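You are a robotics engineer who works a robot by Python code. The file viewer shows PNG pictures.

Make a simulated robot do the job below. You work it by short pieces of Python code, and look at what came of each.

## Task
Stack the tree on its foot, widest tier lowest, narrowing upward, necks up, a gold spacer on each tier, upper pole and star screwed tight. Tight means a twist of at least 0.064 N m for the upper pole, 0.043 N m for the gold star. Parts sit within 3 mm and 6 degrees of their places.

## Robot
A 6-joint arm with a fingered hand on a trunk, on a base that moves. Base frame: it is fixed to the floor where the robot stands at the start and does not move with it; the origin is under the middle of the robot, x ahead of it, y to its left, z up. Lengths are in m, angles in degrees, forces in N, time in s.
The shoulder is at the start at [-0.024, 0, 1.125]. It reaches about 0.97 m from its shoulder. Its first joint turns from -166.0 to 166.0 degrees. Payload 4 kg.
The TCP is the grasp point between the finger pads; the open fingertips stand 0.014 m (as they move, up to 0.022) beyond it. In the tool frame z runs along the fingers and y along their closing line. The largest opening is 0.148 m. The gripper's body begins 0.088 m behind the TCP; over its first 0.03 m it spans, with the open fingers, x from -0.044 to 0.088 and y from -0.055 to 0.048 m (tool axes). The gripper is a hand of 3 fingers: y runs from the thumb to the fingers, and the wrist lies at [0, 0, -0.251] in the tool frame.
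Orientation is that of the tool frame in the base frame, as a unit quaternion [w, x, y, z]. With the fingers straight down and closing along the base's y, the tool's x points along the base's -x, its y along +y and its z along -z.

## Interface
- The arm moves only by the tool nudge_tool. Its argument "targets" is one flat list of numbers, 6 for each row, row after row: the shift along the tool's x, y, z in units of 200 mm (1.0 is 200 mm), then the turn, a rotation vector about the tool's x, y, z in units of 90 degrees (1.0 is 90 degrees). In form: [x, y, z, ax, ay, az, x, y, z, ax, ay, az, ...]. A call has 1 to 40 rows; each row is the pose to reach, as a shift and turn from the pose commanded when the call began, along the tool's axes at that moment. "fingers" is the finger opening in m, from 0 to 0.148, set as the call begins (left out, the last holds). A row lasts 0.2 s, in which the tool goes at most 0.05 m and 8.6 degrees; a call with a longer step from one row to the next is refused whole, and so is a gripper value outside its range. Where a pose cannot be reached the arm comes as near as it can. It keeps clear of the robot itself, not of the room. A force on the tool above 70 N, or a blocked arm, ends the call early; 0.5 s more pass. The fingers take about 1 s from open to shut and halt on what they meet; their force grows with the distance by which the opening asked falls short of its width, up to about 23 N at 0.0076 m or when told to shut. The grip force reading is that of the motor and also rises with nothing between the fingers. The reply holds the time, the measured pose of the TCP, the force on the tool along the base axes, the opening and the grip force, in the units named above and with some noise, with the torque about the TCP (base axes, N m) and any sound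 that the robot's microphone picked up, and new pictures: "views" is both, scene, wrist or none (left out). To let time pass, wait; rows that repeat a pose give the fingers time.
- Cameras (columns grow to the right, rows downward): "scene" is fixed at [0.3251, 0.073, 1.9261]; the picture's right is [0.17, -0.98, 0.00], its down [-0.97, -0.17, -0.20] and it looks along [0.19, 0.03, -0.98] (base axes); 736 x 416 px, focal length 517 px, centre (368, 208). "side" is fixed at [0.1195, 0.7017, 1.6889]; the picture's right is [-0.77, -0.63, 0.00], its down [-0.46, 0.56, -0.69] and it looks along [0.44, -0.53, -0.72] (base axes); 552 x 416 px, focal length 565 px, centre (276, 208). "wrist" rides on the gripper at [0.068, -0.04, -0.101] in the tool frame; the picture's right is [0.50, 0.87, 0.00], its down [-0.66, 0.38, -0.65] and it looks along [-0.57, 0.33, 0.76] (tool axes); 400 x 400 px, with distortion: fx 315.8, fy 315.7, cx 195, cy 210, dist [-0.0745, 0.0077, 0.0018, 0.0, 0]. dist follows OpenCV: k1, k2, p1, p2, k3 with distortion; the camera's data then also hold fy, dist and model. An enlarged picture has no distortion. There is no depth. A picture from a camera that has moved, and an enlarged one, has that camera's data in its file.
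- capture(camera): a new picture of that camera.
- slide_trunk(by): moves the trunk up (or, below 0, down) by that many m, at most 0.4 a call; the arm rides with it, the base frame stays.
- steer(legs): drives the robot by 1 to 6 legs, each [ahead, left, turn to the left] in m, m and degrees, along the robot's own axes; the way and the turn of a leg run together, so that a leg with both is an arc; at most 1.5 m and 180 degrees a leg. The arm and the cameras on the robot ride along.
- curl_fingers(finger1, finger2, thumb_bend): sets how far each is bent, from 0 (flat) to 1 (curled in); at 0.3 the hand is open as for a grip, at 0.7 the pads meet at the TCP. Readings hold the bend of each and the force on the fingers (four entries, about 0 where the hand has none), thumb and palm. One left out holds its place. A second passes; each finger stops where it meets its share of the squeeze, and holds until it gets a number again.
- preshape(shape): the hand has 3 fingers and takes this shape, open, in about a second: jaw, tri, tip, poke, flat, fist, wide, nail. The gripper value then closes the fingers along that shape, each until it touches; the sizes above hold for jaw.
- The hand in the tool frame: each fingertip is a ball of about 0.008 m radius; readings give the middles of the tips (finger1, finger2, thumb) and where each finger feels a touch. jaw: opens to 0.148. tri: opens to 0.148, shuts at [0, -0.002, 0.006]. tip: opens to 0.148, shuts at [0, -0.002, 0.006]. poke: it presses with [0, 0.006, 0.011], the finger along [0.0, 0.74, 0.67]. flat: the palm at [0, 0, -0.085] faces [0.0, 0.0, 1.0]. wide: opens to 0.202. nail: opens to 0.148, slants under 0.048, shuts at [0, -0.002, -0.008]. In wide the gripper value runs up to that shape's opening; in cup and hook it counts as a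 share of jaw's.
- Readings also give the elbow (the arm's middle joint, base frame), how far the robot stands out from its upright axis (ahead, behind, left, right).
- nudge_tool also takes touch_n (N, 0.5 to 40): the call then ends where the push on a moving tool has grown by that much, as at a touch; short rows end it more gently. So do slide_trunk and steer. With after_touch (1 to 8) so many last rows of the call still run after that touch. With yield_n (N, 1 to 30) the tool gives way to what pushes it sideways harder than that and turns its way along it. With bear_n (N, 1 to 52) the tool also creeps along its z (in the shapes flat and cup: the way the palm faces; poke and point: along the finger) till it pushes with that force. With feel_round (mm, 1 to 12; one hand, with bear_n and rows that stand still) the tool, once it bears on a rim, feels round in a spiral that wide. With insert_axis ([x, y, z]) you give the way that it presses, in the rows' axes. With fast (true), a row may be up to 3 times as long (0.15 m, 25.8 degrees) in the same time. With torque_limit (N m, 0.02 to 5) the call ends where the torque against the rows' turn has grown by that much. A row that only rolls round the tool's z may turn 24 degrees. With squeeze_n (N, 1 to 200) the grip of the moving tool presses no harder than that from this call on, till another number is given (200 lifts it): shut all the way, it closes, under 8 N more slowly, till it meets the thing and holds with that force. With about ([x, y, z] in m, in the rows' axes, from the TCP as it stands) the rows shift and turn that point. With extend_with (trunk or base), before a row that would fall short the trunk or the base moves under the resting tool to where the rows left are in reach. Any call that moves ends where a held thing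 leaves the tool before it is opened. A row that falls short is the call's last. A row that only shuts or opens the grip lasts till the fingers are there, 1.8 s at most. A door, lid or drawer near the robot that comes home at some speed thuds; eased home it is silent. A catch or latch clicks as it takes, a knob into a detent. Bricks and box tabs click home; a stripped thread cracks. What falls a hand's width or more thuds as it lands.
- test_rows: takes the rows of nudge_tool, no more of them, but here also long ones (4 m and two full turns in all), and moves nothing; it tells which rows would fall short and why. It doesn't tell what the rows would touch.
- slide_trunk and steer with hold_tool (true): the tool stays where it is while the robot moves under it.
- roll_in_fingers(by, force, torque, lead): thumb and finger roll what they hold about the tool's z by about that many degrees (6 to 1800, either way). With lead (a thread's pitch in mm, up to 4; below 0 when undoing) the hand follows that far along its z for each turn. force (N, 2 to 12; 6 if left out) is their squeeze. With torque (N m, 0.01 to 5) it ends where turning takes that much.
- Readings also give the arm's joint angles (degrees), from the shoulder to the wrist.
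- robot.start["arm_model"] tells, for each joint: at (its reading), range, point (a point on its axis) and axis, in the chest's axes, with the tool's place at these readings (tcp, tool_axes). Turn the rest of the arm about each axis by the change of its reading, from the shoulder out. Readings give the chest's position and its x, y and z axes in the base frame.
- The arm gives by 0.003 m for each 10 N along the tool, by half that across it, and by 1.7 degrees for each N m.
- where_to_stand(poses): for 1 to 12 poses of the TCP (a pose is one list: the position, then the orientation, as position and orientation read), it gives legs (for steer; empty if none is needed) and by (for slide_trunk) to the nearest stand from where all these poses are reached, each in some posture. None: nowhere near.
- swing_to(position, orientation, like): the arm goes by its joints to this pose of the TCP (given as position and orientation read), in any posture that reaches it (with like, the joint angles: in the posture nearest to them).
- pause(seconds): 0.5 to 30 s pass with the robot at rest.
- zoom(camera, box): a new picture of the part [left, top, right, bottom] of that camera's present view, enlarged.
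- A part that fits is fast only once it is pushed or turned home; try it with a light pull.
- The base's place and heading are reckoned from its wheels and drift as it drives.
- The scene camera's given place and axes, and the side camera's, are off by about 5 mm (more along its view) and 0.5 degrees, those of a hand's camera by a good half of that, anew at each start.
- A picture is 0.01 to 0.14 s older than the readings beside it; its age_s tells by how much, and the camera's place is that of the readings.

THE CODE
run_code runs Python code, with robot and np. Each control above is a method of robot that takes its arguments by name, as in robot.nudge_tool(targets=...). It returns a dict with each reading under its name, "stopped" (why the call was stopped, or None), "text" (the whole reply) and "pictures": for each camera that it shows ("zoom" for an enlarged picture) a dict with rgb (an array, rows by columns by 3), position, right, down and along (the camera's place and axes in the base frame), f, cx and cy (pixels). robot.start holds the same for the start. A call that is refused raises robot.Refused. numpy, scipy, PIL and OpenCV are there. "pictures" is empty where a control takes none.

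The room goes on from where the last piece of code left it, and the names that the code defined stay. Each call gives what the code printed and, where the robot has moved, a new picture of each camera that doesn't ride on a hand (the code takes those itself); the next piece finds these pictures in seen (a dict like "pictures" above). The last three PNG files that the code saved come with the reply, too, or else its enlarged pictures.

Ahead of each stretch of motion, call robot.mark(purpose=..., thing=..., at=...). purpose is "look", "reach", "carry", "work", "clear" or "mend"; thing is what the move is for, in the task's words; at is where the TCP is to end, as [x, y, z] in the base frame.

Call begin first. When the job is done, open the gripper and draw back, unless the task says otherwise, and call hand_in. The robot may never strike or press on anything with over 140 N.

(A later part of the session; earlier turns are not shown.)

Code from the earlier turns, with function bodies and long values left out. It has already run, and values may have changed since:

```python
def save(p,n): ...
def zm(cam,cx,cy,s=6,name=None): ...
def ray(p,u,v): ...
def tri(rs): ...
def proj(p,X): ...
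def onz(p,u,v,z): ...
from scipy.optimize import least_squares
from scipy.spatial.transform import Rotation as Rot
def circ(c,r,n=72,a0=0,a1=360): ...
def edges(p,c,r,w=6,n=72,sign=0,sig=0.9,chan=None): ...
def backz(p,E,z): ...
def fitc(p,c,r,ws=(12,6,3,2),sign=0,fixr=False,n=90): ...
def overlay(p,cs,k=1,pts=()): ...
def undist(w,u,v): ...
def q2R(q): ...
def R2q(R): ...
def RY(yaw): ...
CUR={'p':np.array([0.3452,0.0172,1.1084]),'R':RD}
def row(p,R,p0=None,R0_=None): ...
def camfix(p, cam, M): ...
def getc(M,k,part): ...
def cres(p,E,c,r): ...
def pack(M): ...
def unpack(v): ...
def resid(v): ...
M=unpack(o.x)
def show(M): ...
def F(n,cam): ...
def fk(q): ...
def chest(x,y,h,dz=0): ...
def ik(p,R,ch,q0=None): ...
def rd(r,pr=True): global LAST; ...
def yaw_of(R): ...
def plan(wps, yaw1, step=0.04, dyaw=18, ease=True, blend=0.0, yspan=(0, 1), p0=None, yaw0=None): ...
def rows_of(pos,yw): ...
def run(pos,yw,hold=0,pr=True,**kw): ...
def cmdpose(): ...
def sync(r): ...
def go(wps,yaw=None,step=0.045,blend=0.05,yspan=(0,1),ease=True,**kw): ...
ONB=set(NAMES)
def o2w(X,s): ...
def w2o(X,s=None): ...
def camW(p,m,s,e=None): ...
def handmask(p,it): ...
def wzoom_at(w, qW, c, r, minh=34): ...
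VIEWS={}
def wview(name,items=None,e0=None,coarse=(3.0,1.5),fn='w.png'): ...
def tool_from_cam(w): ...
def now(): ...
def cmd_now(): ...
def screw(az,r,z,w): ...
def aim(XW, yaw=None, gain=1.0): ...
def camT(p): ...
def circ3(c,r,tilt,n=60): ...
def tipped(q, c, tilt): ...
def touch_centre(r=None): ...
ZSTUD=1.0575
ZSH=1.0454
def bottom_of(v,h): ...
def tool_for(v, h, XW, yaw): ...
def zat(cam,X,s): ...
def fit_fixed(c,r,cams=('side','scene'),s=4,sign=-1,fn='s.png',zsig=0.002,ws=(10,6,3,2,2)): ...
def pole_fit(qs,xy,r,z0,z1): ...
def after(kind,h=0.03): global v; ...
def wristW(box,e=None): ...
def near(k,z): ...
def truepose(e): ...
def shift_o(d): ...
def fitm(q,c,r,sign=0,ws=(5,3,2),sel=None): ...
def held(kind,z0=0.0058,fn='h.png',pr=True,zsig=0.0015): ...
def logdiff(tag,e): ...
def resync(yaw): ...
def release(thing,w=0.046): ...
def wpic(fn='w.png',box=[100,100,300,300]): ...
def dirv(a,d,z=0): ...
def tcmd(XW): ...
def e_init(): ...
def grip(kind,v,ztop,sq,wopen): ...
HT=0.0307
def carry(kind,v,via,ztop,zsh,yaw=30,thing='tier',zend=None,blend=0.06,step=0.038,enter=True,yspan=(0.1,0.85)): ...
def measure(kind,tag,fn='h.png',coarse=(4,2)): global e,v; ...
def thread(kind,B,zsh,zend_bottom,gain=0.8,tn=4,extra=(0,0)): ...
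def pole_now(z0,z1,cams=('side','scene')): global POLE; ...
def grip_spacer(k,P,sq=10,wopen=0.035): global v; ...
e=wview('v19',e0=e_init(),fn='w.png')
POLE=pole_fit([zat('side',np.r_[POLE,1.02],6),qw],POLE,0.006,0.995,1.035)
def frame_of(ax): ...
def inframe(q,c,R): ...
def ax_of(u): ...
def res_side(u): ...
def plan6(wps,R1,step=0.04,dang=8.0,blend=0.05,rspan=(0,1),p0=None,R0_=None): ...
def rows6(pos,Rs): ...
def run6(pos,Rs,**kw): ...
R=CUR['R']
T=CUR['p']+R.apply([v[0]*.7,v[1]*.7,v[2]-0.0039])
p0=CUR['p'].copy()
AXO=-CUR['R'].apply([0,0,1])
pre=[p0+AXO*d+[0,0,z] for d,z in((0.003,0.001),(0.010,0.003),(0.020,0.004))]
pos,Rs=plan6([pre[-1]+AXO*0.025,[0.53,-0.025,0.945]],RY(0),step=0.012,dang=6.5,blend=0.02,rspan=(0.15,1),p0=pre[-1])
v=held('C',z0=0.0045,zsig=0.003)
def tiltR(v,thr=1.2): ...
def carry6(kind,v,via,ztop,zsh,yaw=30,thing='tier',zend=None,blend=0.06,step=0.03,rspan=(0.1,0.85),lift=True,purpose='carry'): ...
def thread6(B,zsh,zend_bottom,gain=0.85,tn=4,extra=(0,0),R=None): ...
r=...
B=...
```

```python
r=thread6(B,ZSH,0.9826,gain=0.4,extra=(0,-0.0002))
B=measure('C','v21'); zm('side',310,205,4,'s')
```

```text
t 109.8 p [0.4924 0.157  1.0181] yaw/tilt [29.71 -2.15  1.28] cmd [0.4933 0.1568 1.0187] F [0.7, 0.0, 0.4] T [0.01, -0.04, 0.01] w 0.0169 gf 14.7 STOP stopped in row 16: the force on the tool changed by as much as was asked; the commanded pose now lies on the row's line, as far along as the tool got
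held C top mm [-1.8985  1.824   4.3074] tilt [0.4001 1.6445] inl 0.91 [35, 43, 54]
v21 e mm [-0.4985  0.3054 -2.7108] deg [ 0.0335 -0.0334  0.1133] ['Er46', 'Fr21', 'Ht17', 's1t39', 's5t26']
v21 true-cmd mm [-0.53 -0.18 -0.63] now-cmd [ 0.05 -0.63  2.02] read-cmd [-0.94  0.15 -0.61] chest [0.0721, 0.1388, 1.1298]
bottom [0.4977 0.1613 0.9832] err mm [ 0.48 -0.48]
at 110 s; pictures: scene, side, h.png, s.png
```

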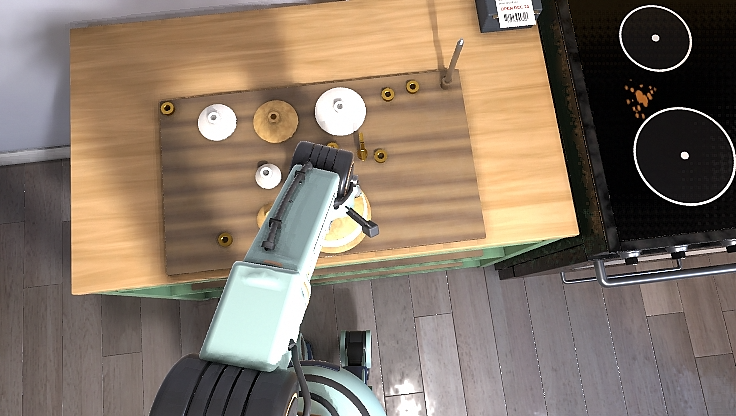

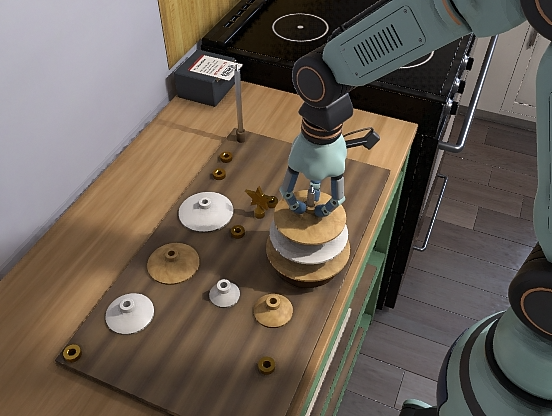

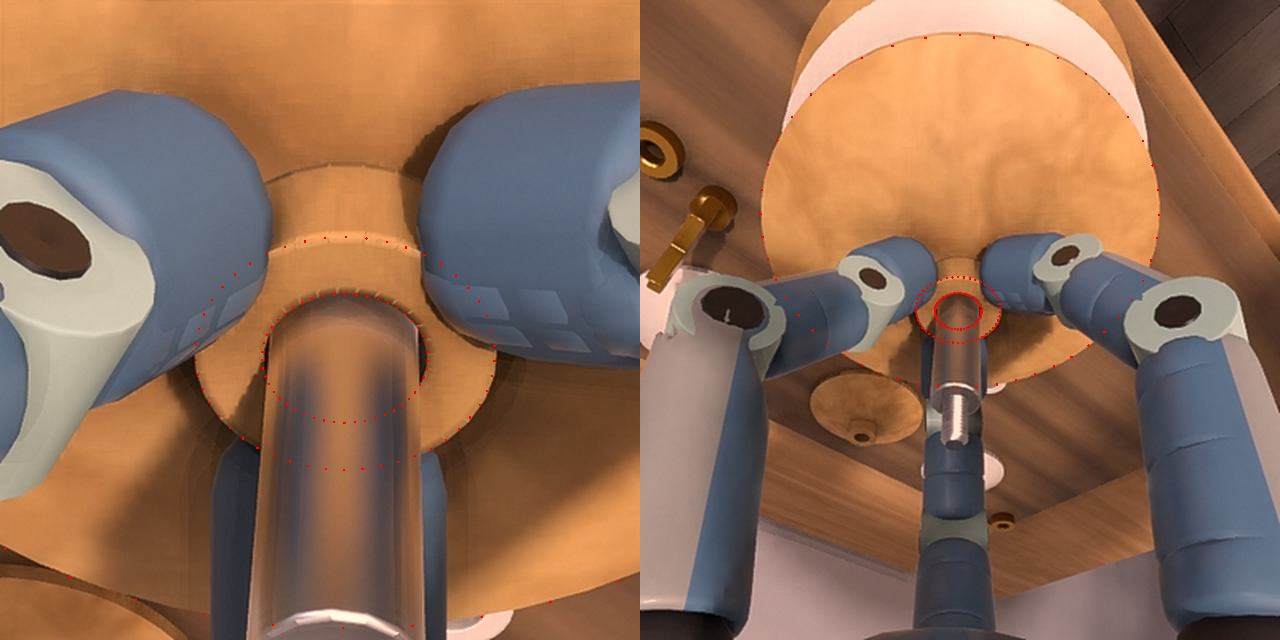

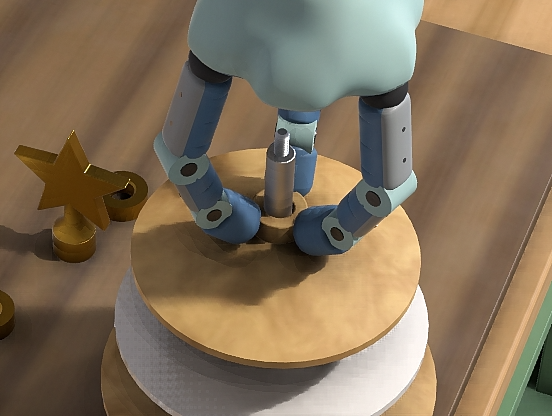

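```python
def release6(thing,w=0.042):
    robot.mark(purpose='clear',thing=thing,at=[float(x) for x in CUR['p']+[0,0,0.06]])
    r=run6([CUR['p']],[CUR['R']],fingers=w)
    tail=r['text'].split('chest axes')[-1].split('\n')[1:]; print(tail); return r
def reach6(k,via,yaw,z,blend,thing,fingers=0.040,step=0.04,rspan=(0.05,0.8),zg=None):
    T=tcmd(np.r_[M['xy'][k],z]); robot.mark(purpose='reach',thing=thing,at=[float(T[0]),float(T[1]),float(zg or z)])
    pos,Rs=plan6(via(CUR['p'].copy(),T)+[T],RY(yaw),step=step,blend=blend,rspan=rspan)
    txt=robot.test_rows(targets=rows6(pos,Rs))['text']; assert txt.startswith('every'),txt
    print('rows',len(pos)); r=run6(pos,Rs,fingers=fingers); CUR['yaw']=yaw; return r
release6('third tier')
r=reach6('s1',lambda p0,T:[[p0[0],p0[1],1.105],np.r_[p0[:2]+0.3*(T-p0)[:2],1.08],np.r_[T[:2]-[0.006,0.008],0.95]],30,0.886,[0.025,0.08,0.045],'gold spacer',zg=0.877)
v=held('s1',z0=0.0145,zsig=0.003); pole_now(1.02,1.04); print(r['joint angles'])
```

```text
t 110.9 p [0.4929 0.1574 1.0182] yaw/tilt [29.71 -2.15  1.28] cmd [0.4933 0.1568 1.0187] F [-0.3, 0.2, -0.7] T [-0.01, 0.01, -0.01] w 0.0442 gf 0.0  
['stops so far: 1']
rows 19
t 115.1 p [0.6676 0.5604 0.8864] yaw/tilt [29.66  0.11 -0.03] cmd [0.6676 0.5585 0.8865] F [-0.2, 0.7, 0.0] T [0.01, 0.05, 0.01] w 0.0381 gf 0.1  
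held s1 top mm [ 0.4192 -0.5953 13.9426] tilt [0.1595 0.0114] inl 0.98 [88, 70, 20]
pole [0.4959 0.1612] r 0.00593 n 80 inl 0.62
[-22.8, 62.2, 0.0, 41.4, -3.0, 69.4, -82.6]
at 115 s; pictures: scene, side, h.png
```

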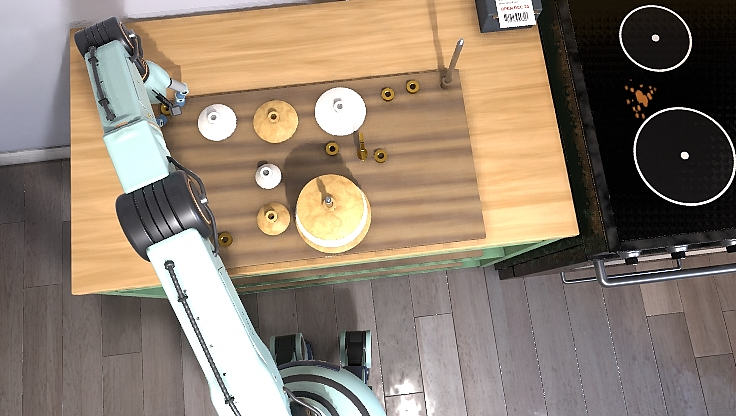

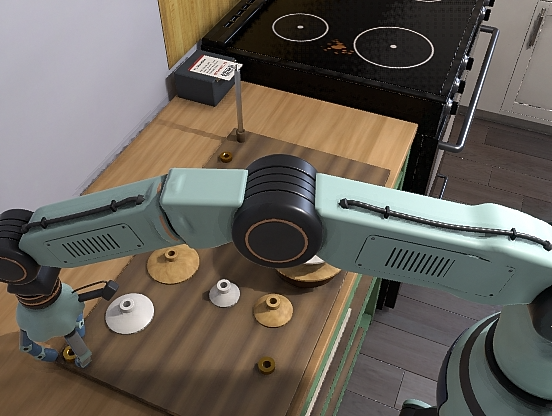

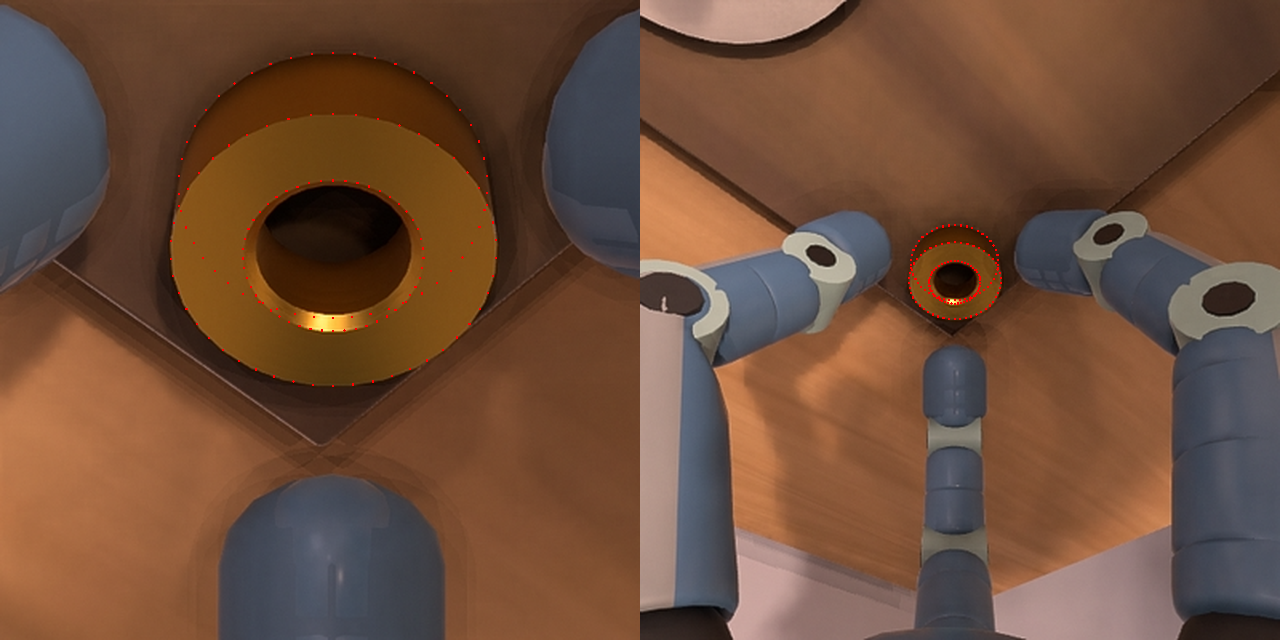

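```python
POLE=np.array([0.4972,0.1618])
def sh_fit(q,xy,z):
    c=np.r_[xy,z]
    for wd in(5,3,2,2):
        E,_=edges(q,c,0.0060,wd,60,0); o=least_squares(lambda u:cres(q,E,np.r_[u[:2],z],u[2]),[c[0],c[1],.006],x_scale=1e-3,loss='cauchy',f_scale=.6); c[:2]=o.x[:2]
    return c[:2],round(o.x[2],5),int((abs(o.fun)<1).sum())
print('start',sh_fit(F('foot_sc','scene'),[0.49615,0.1621],ZSH)); print('now',sh_fit(zat('scene',np.r_[POLE,ZSH],6),POLE,ZSH))
def grip6(kind,v,ztop,sq,wopen):
    R=CUR['R']; T=CUR['p']+R.apply([v[0],v[1],v[2]-ztop-0.0005]); d=v[2]-ztop
    r=run6([T+R.apply([0,0,-0.3*d]),T],[R]*2,fingers=wopen)
    v=held(kind,z0=ztop+0.0005,fn=None,zsig=0.003)
    T=CUR['p']+R.apply([v[0]*.7,v[1]*.7,v[2]-ztop])
    r=run6([T]*4,[R]*4,fingers=0.0,squeeze_n=sq)
    print({k:r[k] for k in('finger forces','fingertips','touch','mean force') if k in r})
    return held(kind,z0=ztop+0.0003,zsig=0.003)
v=grip6('s1',v,0.0046,10,0.035)
```

```text
start (array([0.4966, 0.1624]), np.float64(0.00597), 56)
now (array([0.4981, 0.1623]), np.float64(0.00571), 34)
t 115.9 p [0.6675 0.5582 0.8774] yaw/tilt [29.66  0.   -0.  ] cmd [0.6675 0.5577 0.8777] F [0.2, 0.5, 0.6] T [0.01, 0.02, 0.01] w 0.034 gf 0.0  
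held s1 top mm [0.0049 0.2969 5.8731] tilt [0.216  0.1486] inl 0.98 [89, 68, 20]
t 117.1 p [0.6672 0.5597 0.8773] yaw/tilt [29.55 -0.22  0.53] cmd [0.6674 0.5579 0.8764] F [0.0, 1.8, 3.9] T [0.05, -0.05, -0.02] w 0.0203 gf 9.9  
{'finger forces': [11.9, 11.7, 0.0, 0.0, 9.6, 0.0], 'fingertips': [[0.0153, 0.0089, 0.0063], [-0.0188, 0.0102, 0.0065], [0.0004, -0.0172, 0.0048]], 'touch': [[0.0107, 0.007, 0.0067], [-0.0126, 0.0085, 0.0075], [-0.0001, -0.0113, 0.0051]], 'mean force': [1.0, 2.34, 4.64]}
held s1 top mm [-1.5781  1.4182  5.5792] tilt [0.1945 0.0764] inl 0.98 [51, 70, 18]
at 117 s; pictures: scene, side, h.png
```

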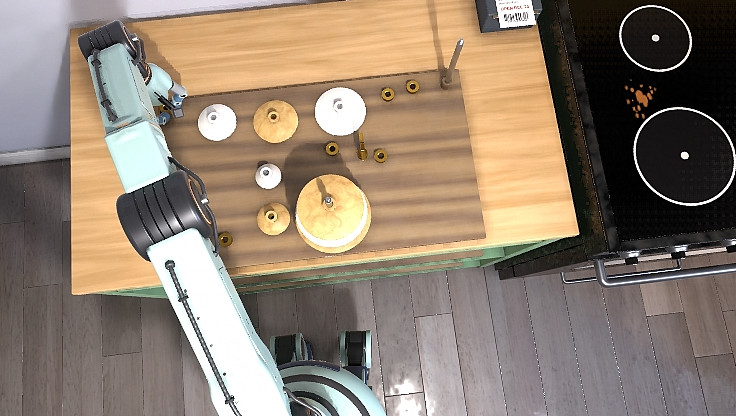

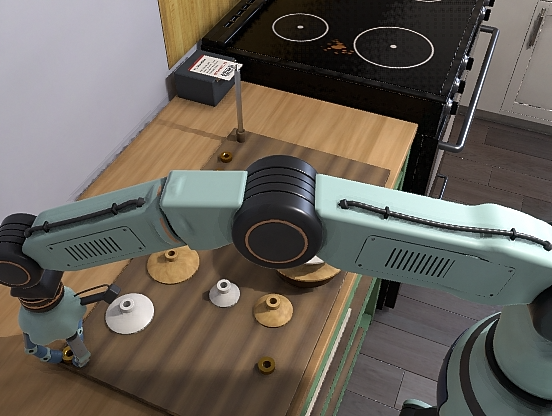

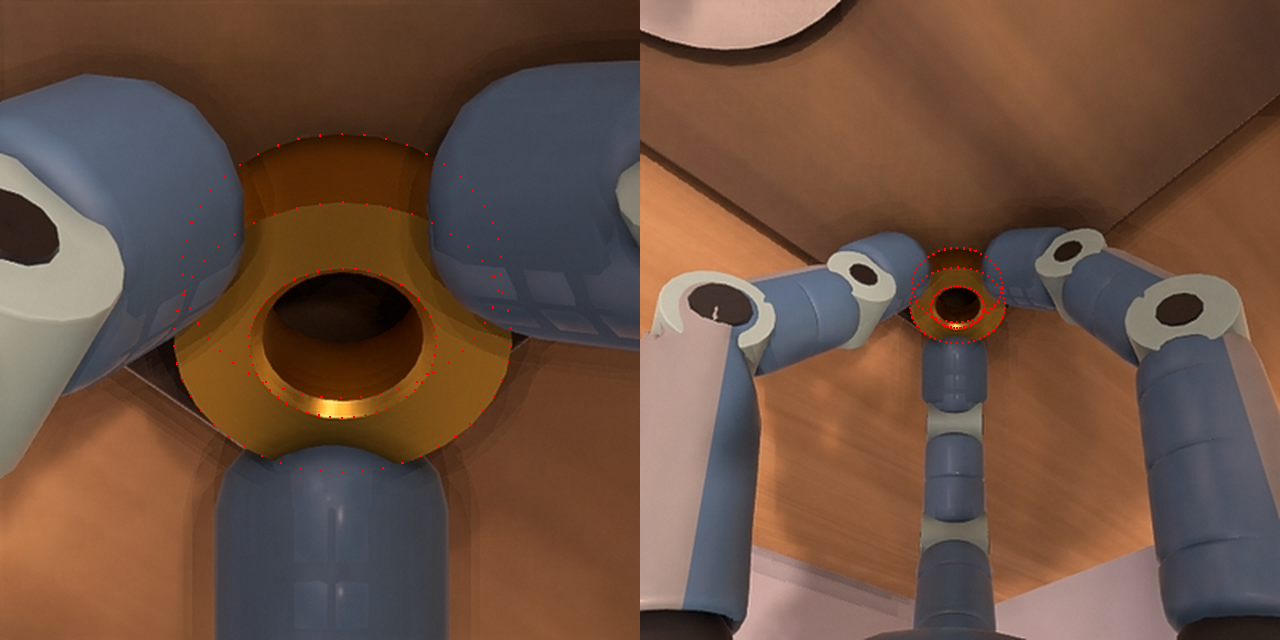

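```python
robot.mark(purpose='carry',thing='gold spacer',at=[0.493,0.16,1.029])
p0=CUR['p'].copy(); R=CUR['R']
r=run6([p0+[0,0,0.004],p0+[-0.001,-0.002,0.012],p0+[-0.005,-0.01,0.024]],[R]*3)
print({k:r[k] for k in('finger forces','touch') if k in r}); v=held('s1',z0=0.005,zsig=0.003)
```

```text
t 118.2 p [0.6624 0.547  0.8998] yaw/tilt [29.66 -0.16  0.28] cmd [0.6624 0.5479 0.9004] F [-0.1, 0.0, 0.1] T [0.02, 0.02, 0.02] w 0.0208 gf 10.5  
{'finger forces': [10.2, 9.1, 0.0, 0.1, 9.4, 0.1], 'touch': [[0.0113, 0.0065, 0.0059], [-0.0136, 0.0093, 0.0064], [-0.0001, -0.0119, 0.0058]]}
held s1 top mm [-1.4364  1.2439  5.3354] tilt [ 0.3934 -0.2511] inl 0.99 [52, 71, 18]
at 118 s; pictures: scene, side, h.png
```

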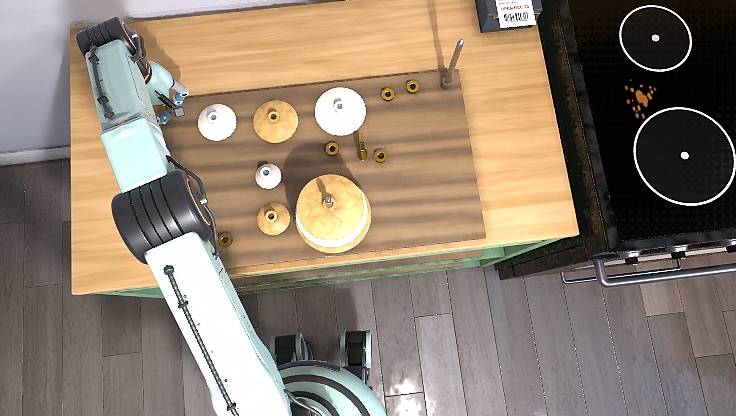

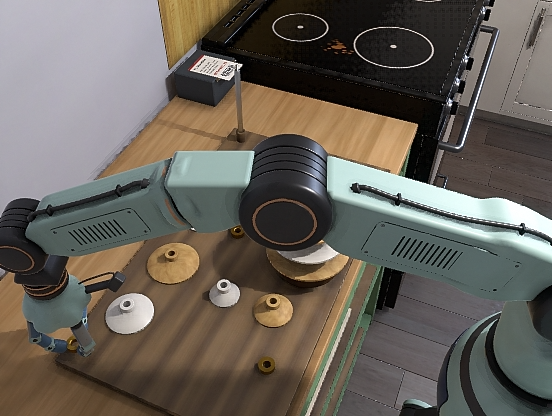

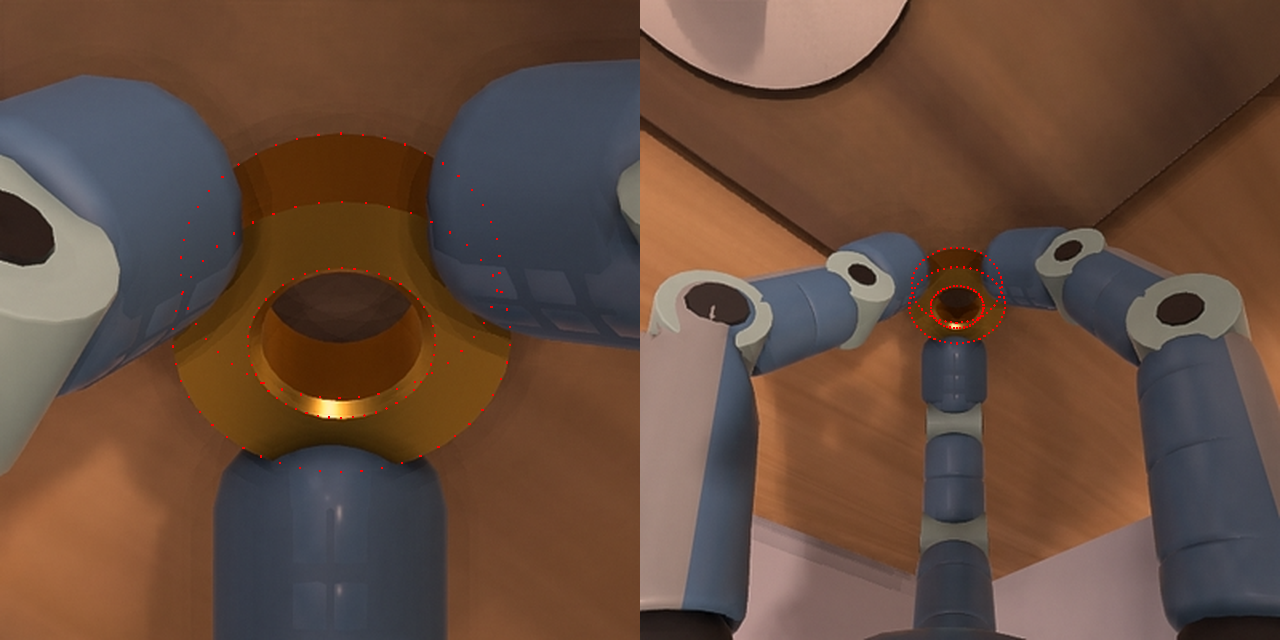

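```python
POLE=np.array([0.4974,0.1619])
r=carry6('s1',v,lambda p0,T:[np.r_[p0[:2]+0.15*(T-p0)[:2],0.97],np.r_[T[:2]+dirv(66,0.09)[:2],T[2]+0.012],T+[0,0,0.012]],ZSTUD,ZSH,thing='gold spacer',zend=1.029,blend=[0.05,0.05,0.012],lift=False,step=0.036)
if not r['stopped']:
    B=measure('s1','v22')
    print(pole_fit([zat('side',np.r_[POLE,1.03],6),wristW([150,80,250,180],e)],POLE,0.006,1.018,1.034))
```

```text
rows 23
t 123.2 p [0.4937 0.1586 1.064 ] yaw/tilt [29.8   0.08 -0.14] cmd [0.4938 0.1584 1.0647] F [0.3, -0.5, 1.0] T [-0.01, 0.01, -0.02] w 0.0203 gf 9.5  
held s1 top mm [-1.5758  1.2542  5.4581] tilt [1.3026 0.7823] inl 1.0 [46, 65, 18]
v22 e mm [-0.1147 -0.2874 -1.4263] deg [-0.0782  0.0586  0.1203] ['Dr16', 'Er46', 'Fr23', 'Ht18', 's4t26', 's5t47']
v22 true-cmd mm [-0.98 -0.95 -0.42] now-cmd [-0.62 -0.61  1.13] read-cmd [-0.07  0.2  -0.74] chest [0.0721, 0.1387, 1.1298]
bottom [0.4969 0.161  1.0489] err mm [-0.47 -0.94]
pole [0.4974 0.1616] r 0.00594 n 89 inl 0.71
[0.4974 0.1616]
at 123 s; pictures: scene, side, h.png
```

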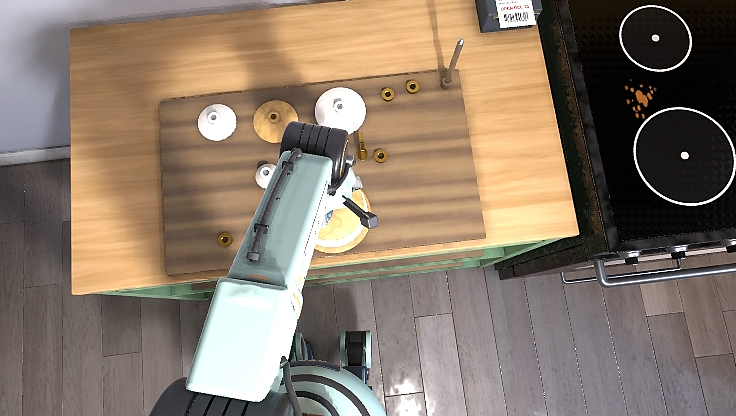

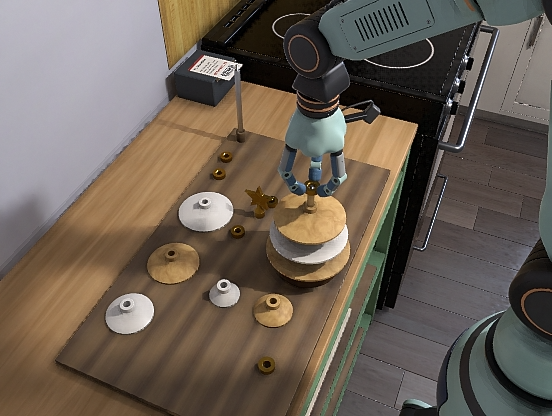

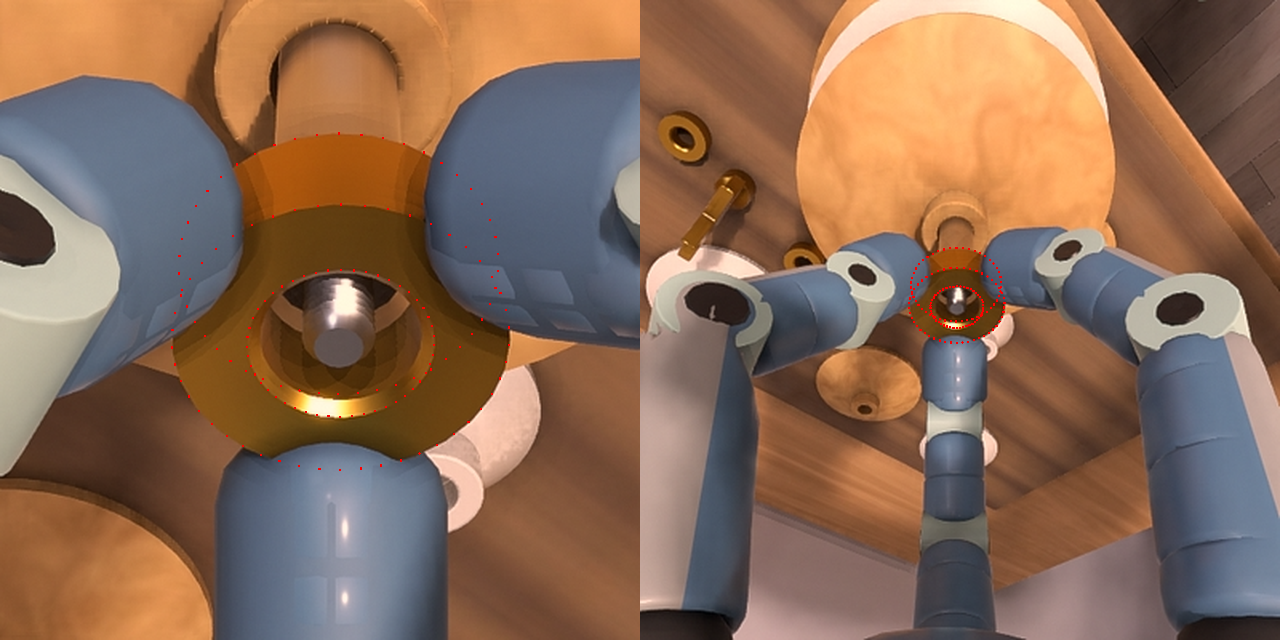

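```python
POLE=np.array([0.4974,0.1617])
r=thread6(B,ZSH,1.0146,gain=0.6)
B=measure('s1','v23',fn=None)
if B[2]<1.0165:
    release6('gold spacer',0.043); zm('side',310,200,5,'s')
    r=reach6('D',lambda p0,T:[[p0[0],p0[1],1.10],[p0[0]+0.12,T[1]-0.01,1.085],[T[0],T[1],0.99]],30,0.906,[0.02,0.07,0.05],'fourth tier',zg=0.896)
    v=held('D',z0=0.014,zsig=0.003)
```

```text
t 125.6 p [0.4952 0.1586 1.0304] yaw/tilt [29.8   0.08 -0.14] cmd [0.494  0.1588 1.0305] F [-1.0, -1.4, 0.3] T [0.01, 0.01, -0.01] w 0.0202 gf 9.9  
held s1 top mm [-1.4758  1.1972  5.3975] tilt [0.9016 0.6913] inl 0.95 [55, 46, 18]
v23 e mm [ 0.1287 -0.2814 -1.3036] deg [-0.0356  0.1042  0.157 ] ['Er45', 'Fr22', 'Ht19', 's5t29']
v23 true-cmd mm [-0.31 -0.62 -0.34] now-cmd [-0.08 -0.39  1.07] read-cmd [ 1.15 -0.24 -0.08] chest [0.0721, 0.1387, 1.1298]
bottom [0.4978 0.1617 1.0147] err mm [0.38 0.01]
t 126.5 p [0.4952 0.1586 1.0303] yaw/tilt [29.8   0.08 -0.14] cmd [0.494  0.1588 1.0305] F [0.0, -0.5, -0.2] T [0.0, -0.02, 0.02] w 0.0428 gf 0.1  
['stops so far: 1']
rows 13
t 129.5 p [0.73   0.1913 0.9051] yaw/tilt [29.8   0.08 -0.14] cmd [0.7295 0.1911 0.9065] F [-0.1, -0.1, -0.2] T [0.01, -0.03, 0.03] w 0.0388 gf 0.1  
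held D top mm [-0.2039  0.9994 13.3173] tilt [-0.0714 -0.3749] inl 0.84 [84, 70, 66]
at 130 s; pictures: scene, side, s.png, h.png
```

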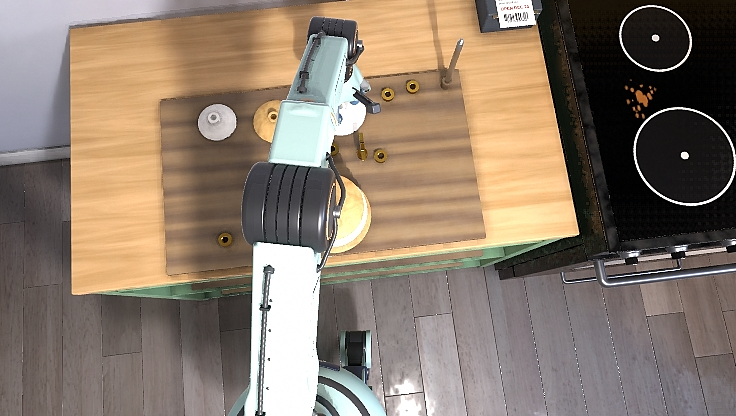

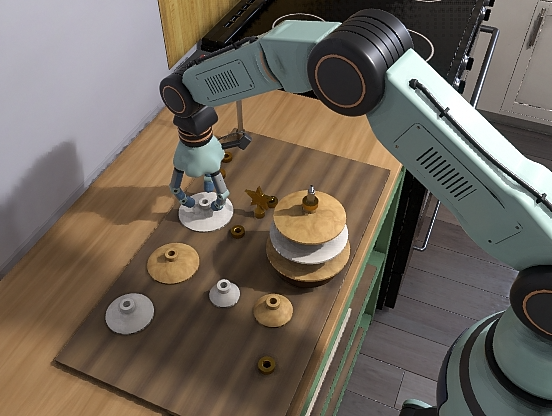

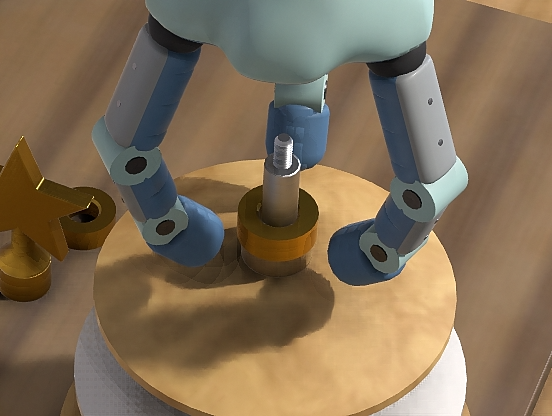

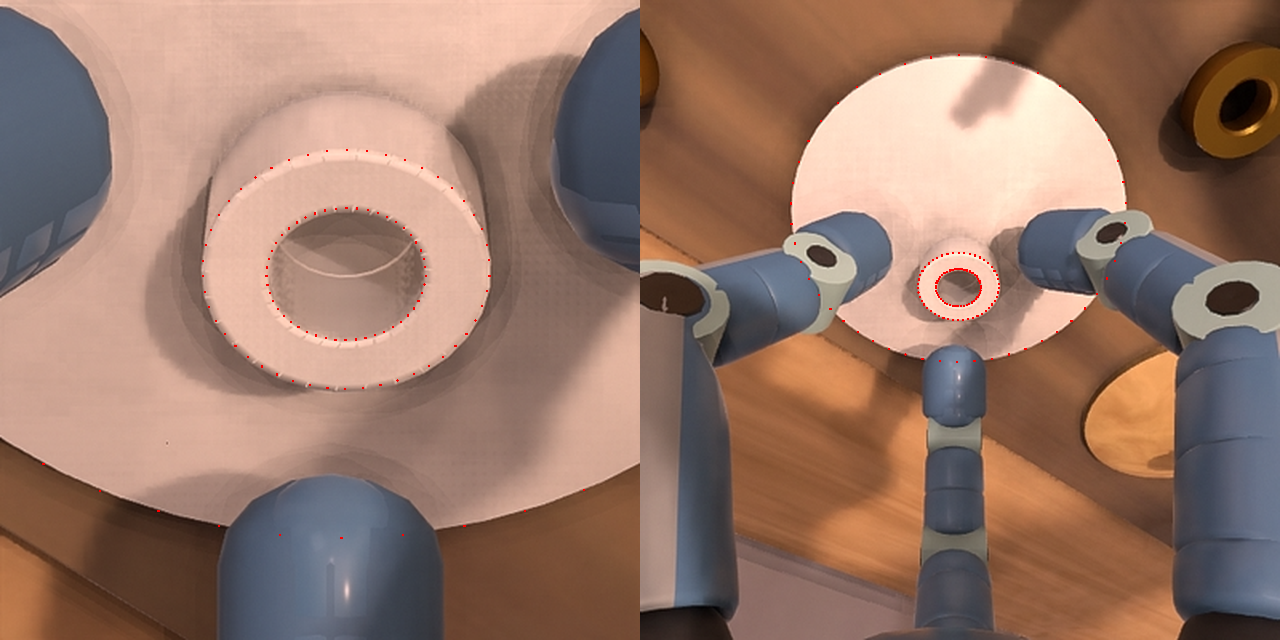

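```python
v=grip6('D',v,0.0039,13,0.034)
print(pole_fit([zat('side',np.r_[POLE,1.035],6)]+[],POLE,0.006,1.03,1.042) if False else '')
```

```text
t 130.4 p [0.7284 0.1911 0.8969] yaw/tilt [29.8   0.08 -0.14] cmd [0.7292 0.192  0.8976] F [-0.2, 1.6, 0.5] T [0.0, 0.0, -0.05] w 0.0354 gf 0.1  
held D top mm [-0.2067 -0.0637  4.9766] tilt [-0.045  -0.1841] inl 0.85 [74, 81, 65]
t 131.6 p [0.7289 0.1914 0.8971] yaw/tilt [29.66  0.16 -0.28] cmd [0.7293 0.1921 0.8965] F [0.5, -0.3, -0.5] T [0.0, 0.03, -0.03] w 0.0189 gf 9.1  
{'finger forces': [11.0, 10.3, 0.1, 0.0, 9.5, 0.0], 'fingertips': [[0.0148, 0.0092, 0.0059], [-0.0152, 0.0076, 0.0066], [-0.0001, -0.0162, 0.0061]], 'touch': [[0.0112, 0.0053, 0.0064], [-0.0101, 0.0071, 0.0063], [0.0013, -0.0113, 0.006]], 'mean force': [0.32, 0.1, 0.37]}
held D top mm [0.284  0.2687 3.7383] tilt [ 0.3242 -0.3725] inl 0.85 [32, 81, 65]
at 132 s; pictures: scene, side, h.png
```

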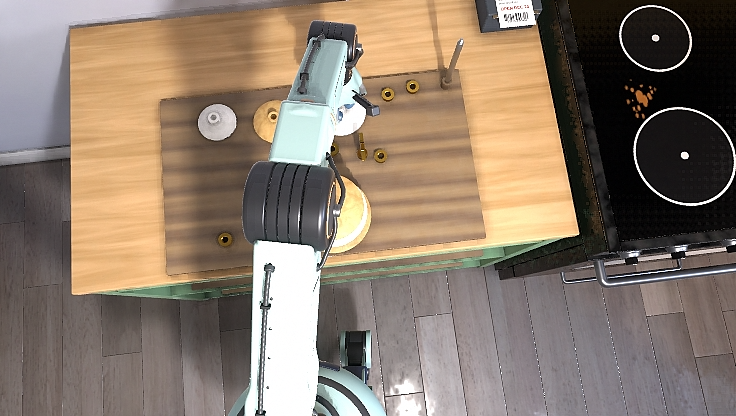

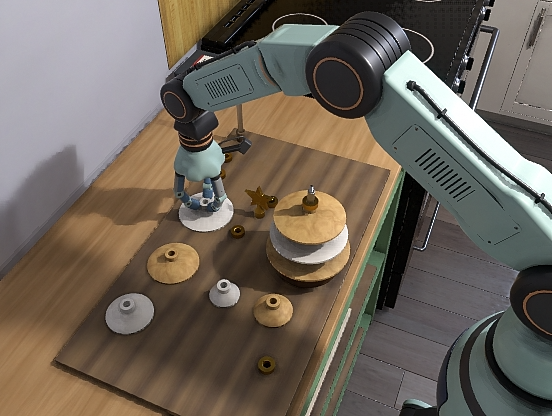

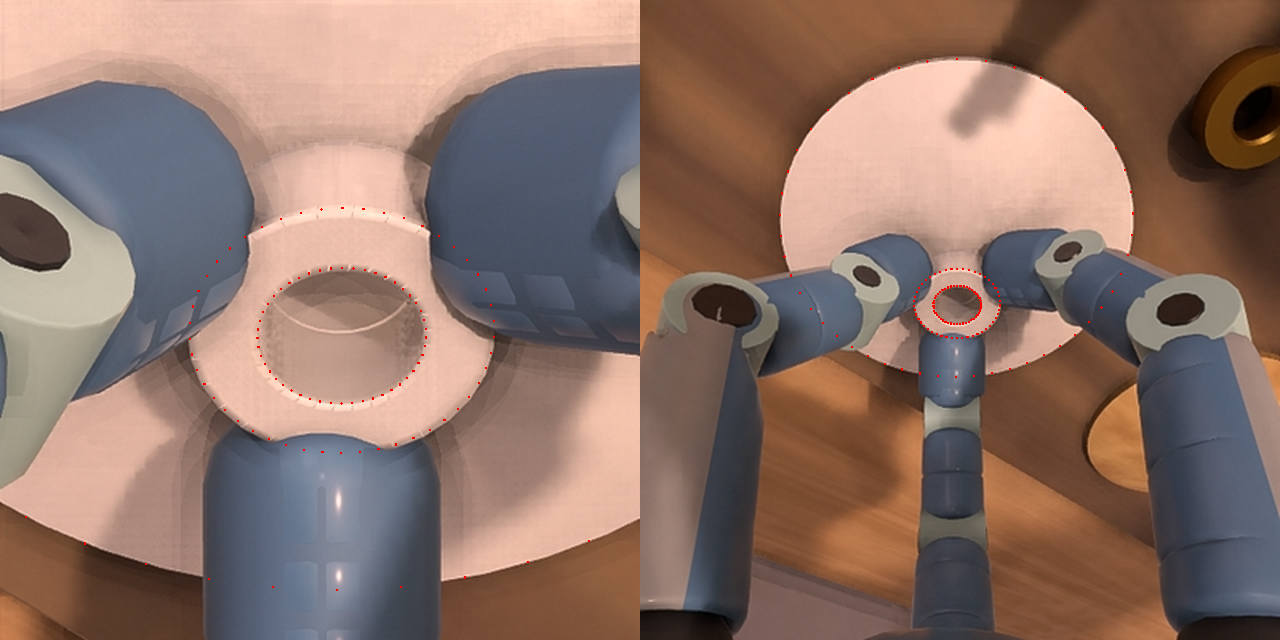

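```python
a=sh_fit(F('foot_side','side'),[0.49615,0.1621],ZSH); b=sh_fit(zat('side',np.r_[POLE,ZSH],6),POLE,ZSH); print(a,b,np.array([0.49615,0.1621])+b[0]-a[0])
if v[2]<0.0048:
    r=carry6('D',v,lambda p0,T:[p0+[0,0,0.13],np.r_[T[:2]+dirv(7,0.11)[:2],T[2]+0.012],T+[0,0,0.012]],ZSTUD,ZSH,thing='fourth tier',zend=1.059,blend=[0.05,0.05,0.012],step=0.033)
    if not r['stopped']:
        B=measure('D','v24'); c=fit_fixed(np.r_[POLE,B[2]+0.004],0.055,sign=-1)
```

```text
(array([0.4969, 0.1617]), np.float64(0.00558), 44) (array([0.4979, 0.1615]), np.float64(0.00564), 38) [0.4971 0.1619]
rows 22
t 136.3 p [0.4942 0.1609 1.0833] yaw/tilt [29.8   0.19 -0.17] cmd [0.4946 0.1599 1.0838] F [-0.1, 0.6, -1.3] T [0.01, 0.02, 0.01] w 0.018 gf 13.3  
held D top mm [0.4726 0.6414 3.8154] tilt [ 1.6443 -0.0768] inl 0.83 [31, 89, 60]
v24 e mm [0.0061 2.0658 1.527 ] deg [-0.3085  0.3562 -0.196 ] ['Er26', 'Fr22', 'Et32', 's5t45']
v24 true-cmd mm [0.08 0.6  2.08] now-cmd [ 0.49 -0.78  1.16] read-cmd [-0.38  0.98 -0.54] chest [0.0722, 0.1387, 1.1298]
bottom [0.4976 0.1618 1.0514] err mm [0.18 0.13]
fixed fit [0.4975 0.1613 1.0518] [57, 39]
at 136 s; pictures: scene, side, h.png, s.png
```

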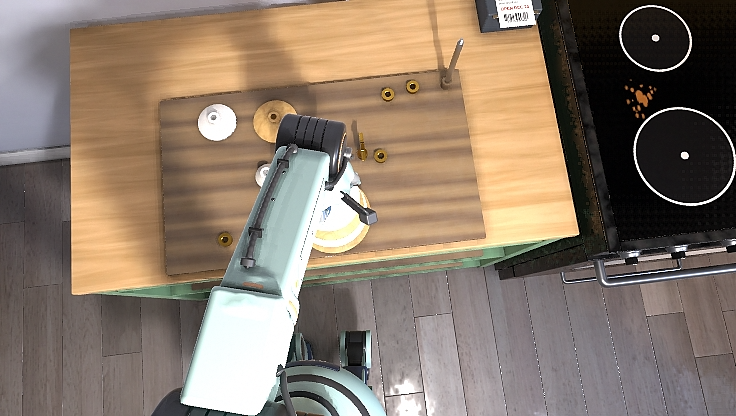

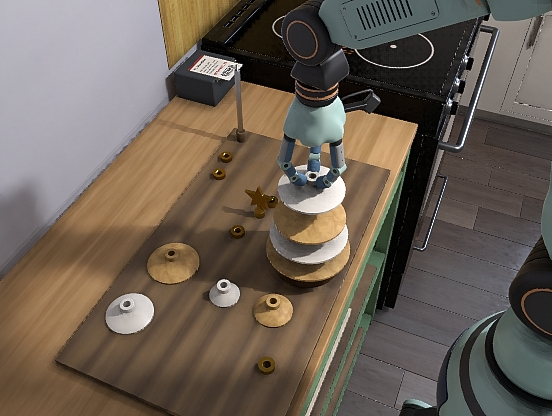

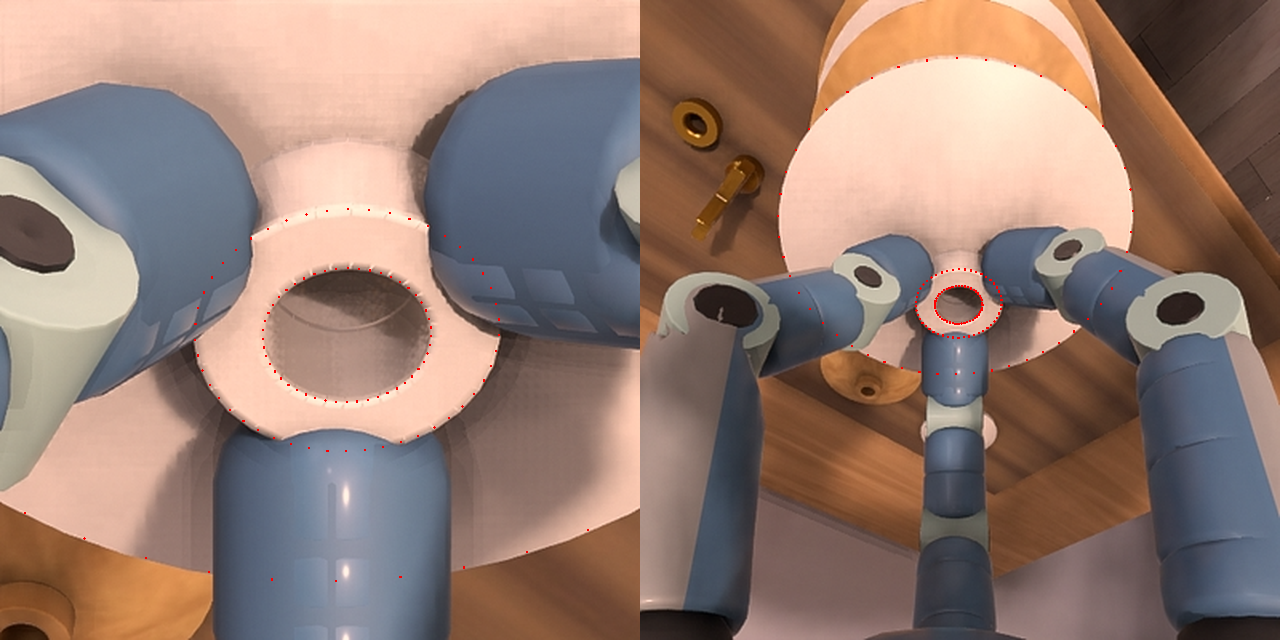

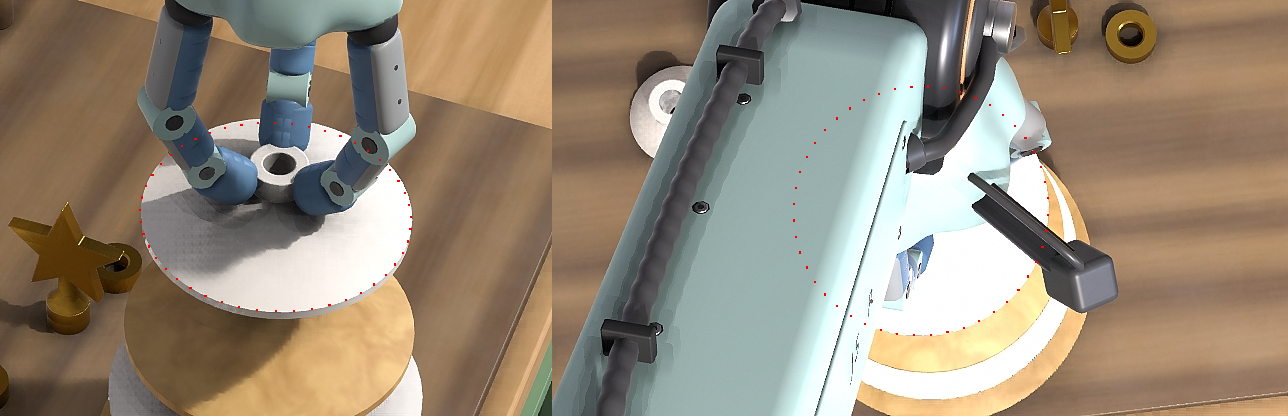

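```python
POLE=np.array([0.4973,0.1618]); VIEWS.pop('v24')
B=np.array([0.4975,0.1613,1.0487])
r=thread6(B,ZSH,1.0243,gain=0.8,extra=(-0.0003,-0.0002))
B=measure('D','v25'); zm('side',311,185,5,'s')
```

```text
t 138.2 p [0.4935 0.1603 1.0597] yaw/tilt [29.8   0.19 -0.17] cmd [0.4941 0.1601 1.0594] F [0.5, -0.6, -1.9] T [0.02, -0.01, -0.02] w 0.018 gf 12.8  
held D top mm [0.4167 0.5989 3.68  ] tilt [ 1.8883 -0.0238] inl 0.79 [33, 87, 56]
v25 e mm [-0.8172  1.292  -0.1325] deg [-0.1393  0.0611 -0.0181] ['Er38', 'Fr22', 's5t48']
v25 true-cmd mm [-0.31 -0.03  0.95] now-cmd [ 0.59 -1.06  1.28] read-cmd [-0.62  0.19  0.26] chest [0.0724, 0.1387, 1.1298]
bottom [0.497  0.1614 1.026 ] err mm [-0.34 -0.44]
at 138 s; pictures: scene, side, h.png, s.png
```

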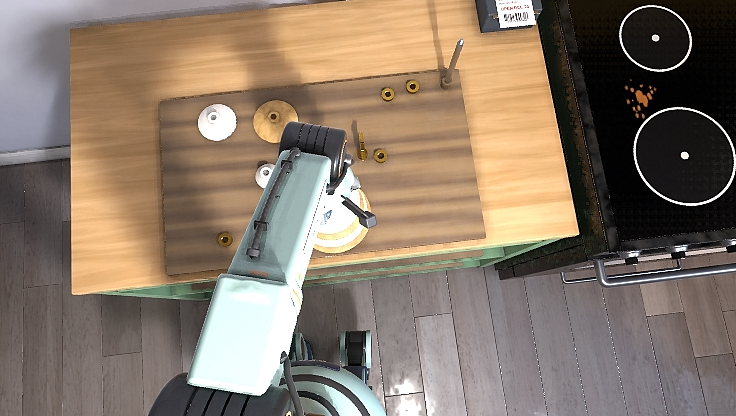

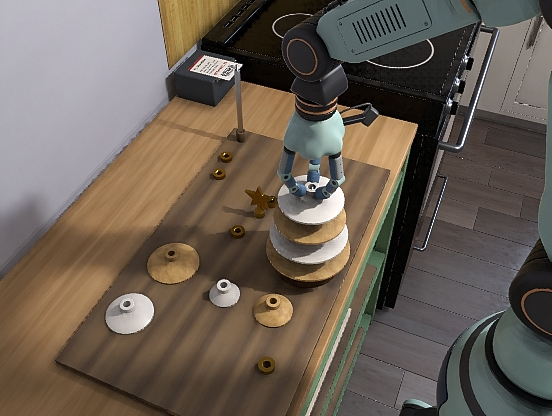

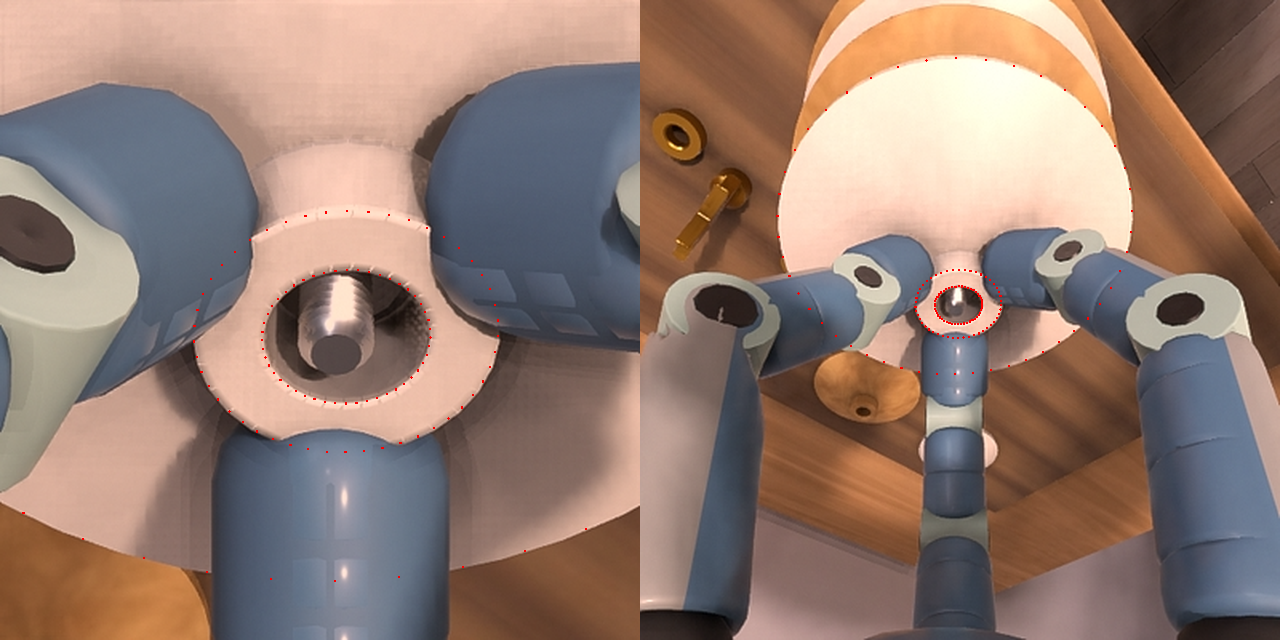

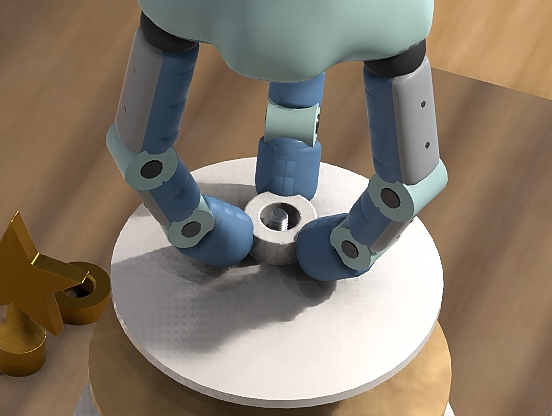

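```python
release6('fourth tier',0.040)
T=np.r_[M['xy']['s4'],0]
r=reach6('s4',lambda p0,T:[[p0[0],p0[1],1.10],[T[0],T[1],1.10],[T[0],T[1],0.97]],58,0.886,[0.02,0.05,0.02],'gold spacer',zg=0.877,step=0.036,rspan=(0,0.55))
v=held('s4',z0=0.0145,zsig=0.003); zm('side',265,205,3,'s')
```

```text
t 139.2 p [0.493  0.1608 1.0596] yaw/tilt [29.8   0.19 -0.17] cmd [0.4941 0.1601 1.0594] F [-0.2, -0.2, 0.0] T [0.0, -0.01, 0.0] w 0.0411 gf 0.0  
['stops so far: 1']
rows 14
t 142.4 p [0.6406 0.1891 0.8854] yaw/tilt [57.74 -0.21 -0.15] cmd [0.6411 0.1915 0.8865] F [0.7, -0.5, 0.2] T [0.0, 0.02, 0.01] w 0.0412 gf 0.1  
held s4 top mm [-1.4749  0.9523 13.883 ] tilt [-0.1492 -0.1025] inl 0.99 [90, 74, 20]
at 142 s; pictures: scene, side, h.png, s.png
```

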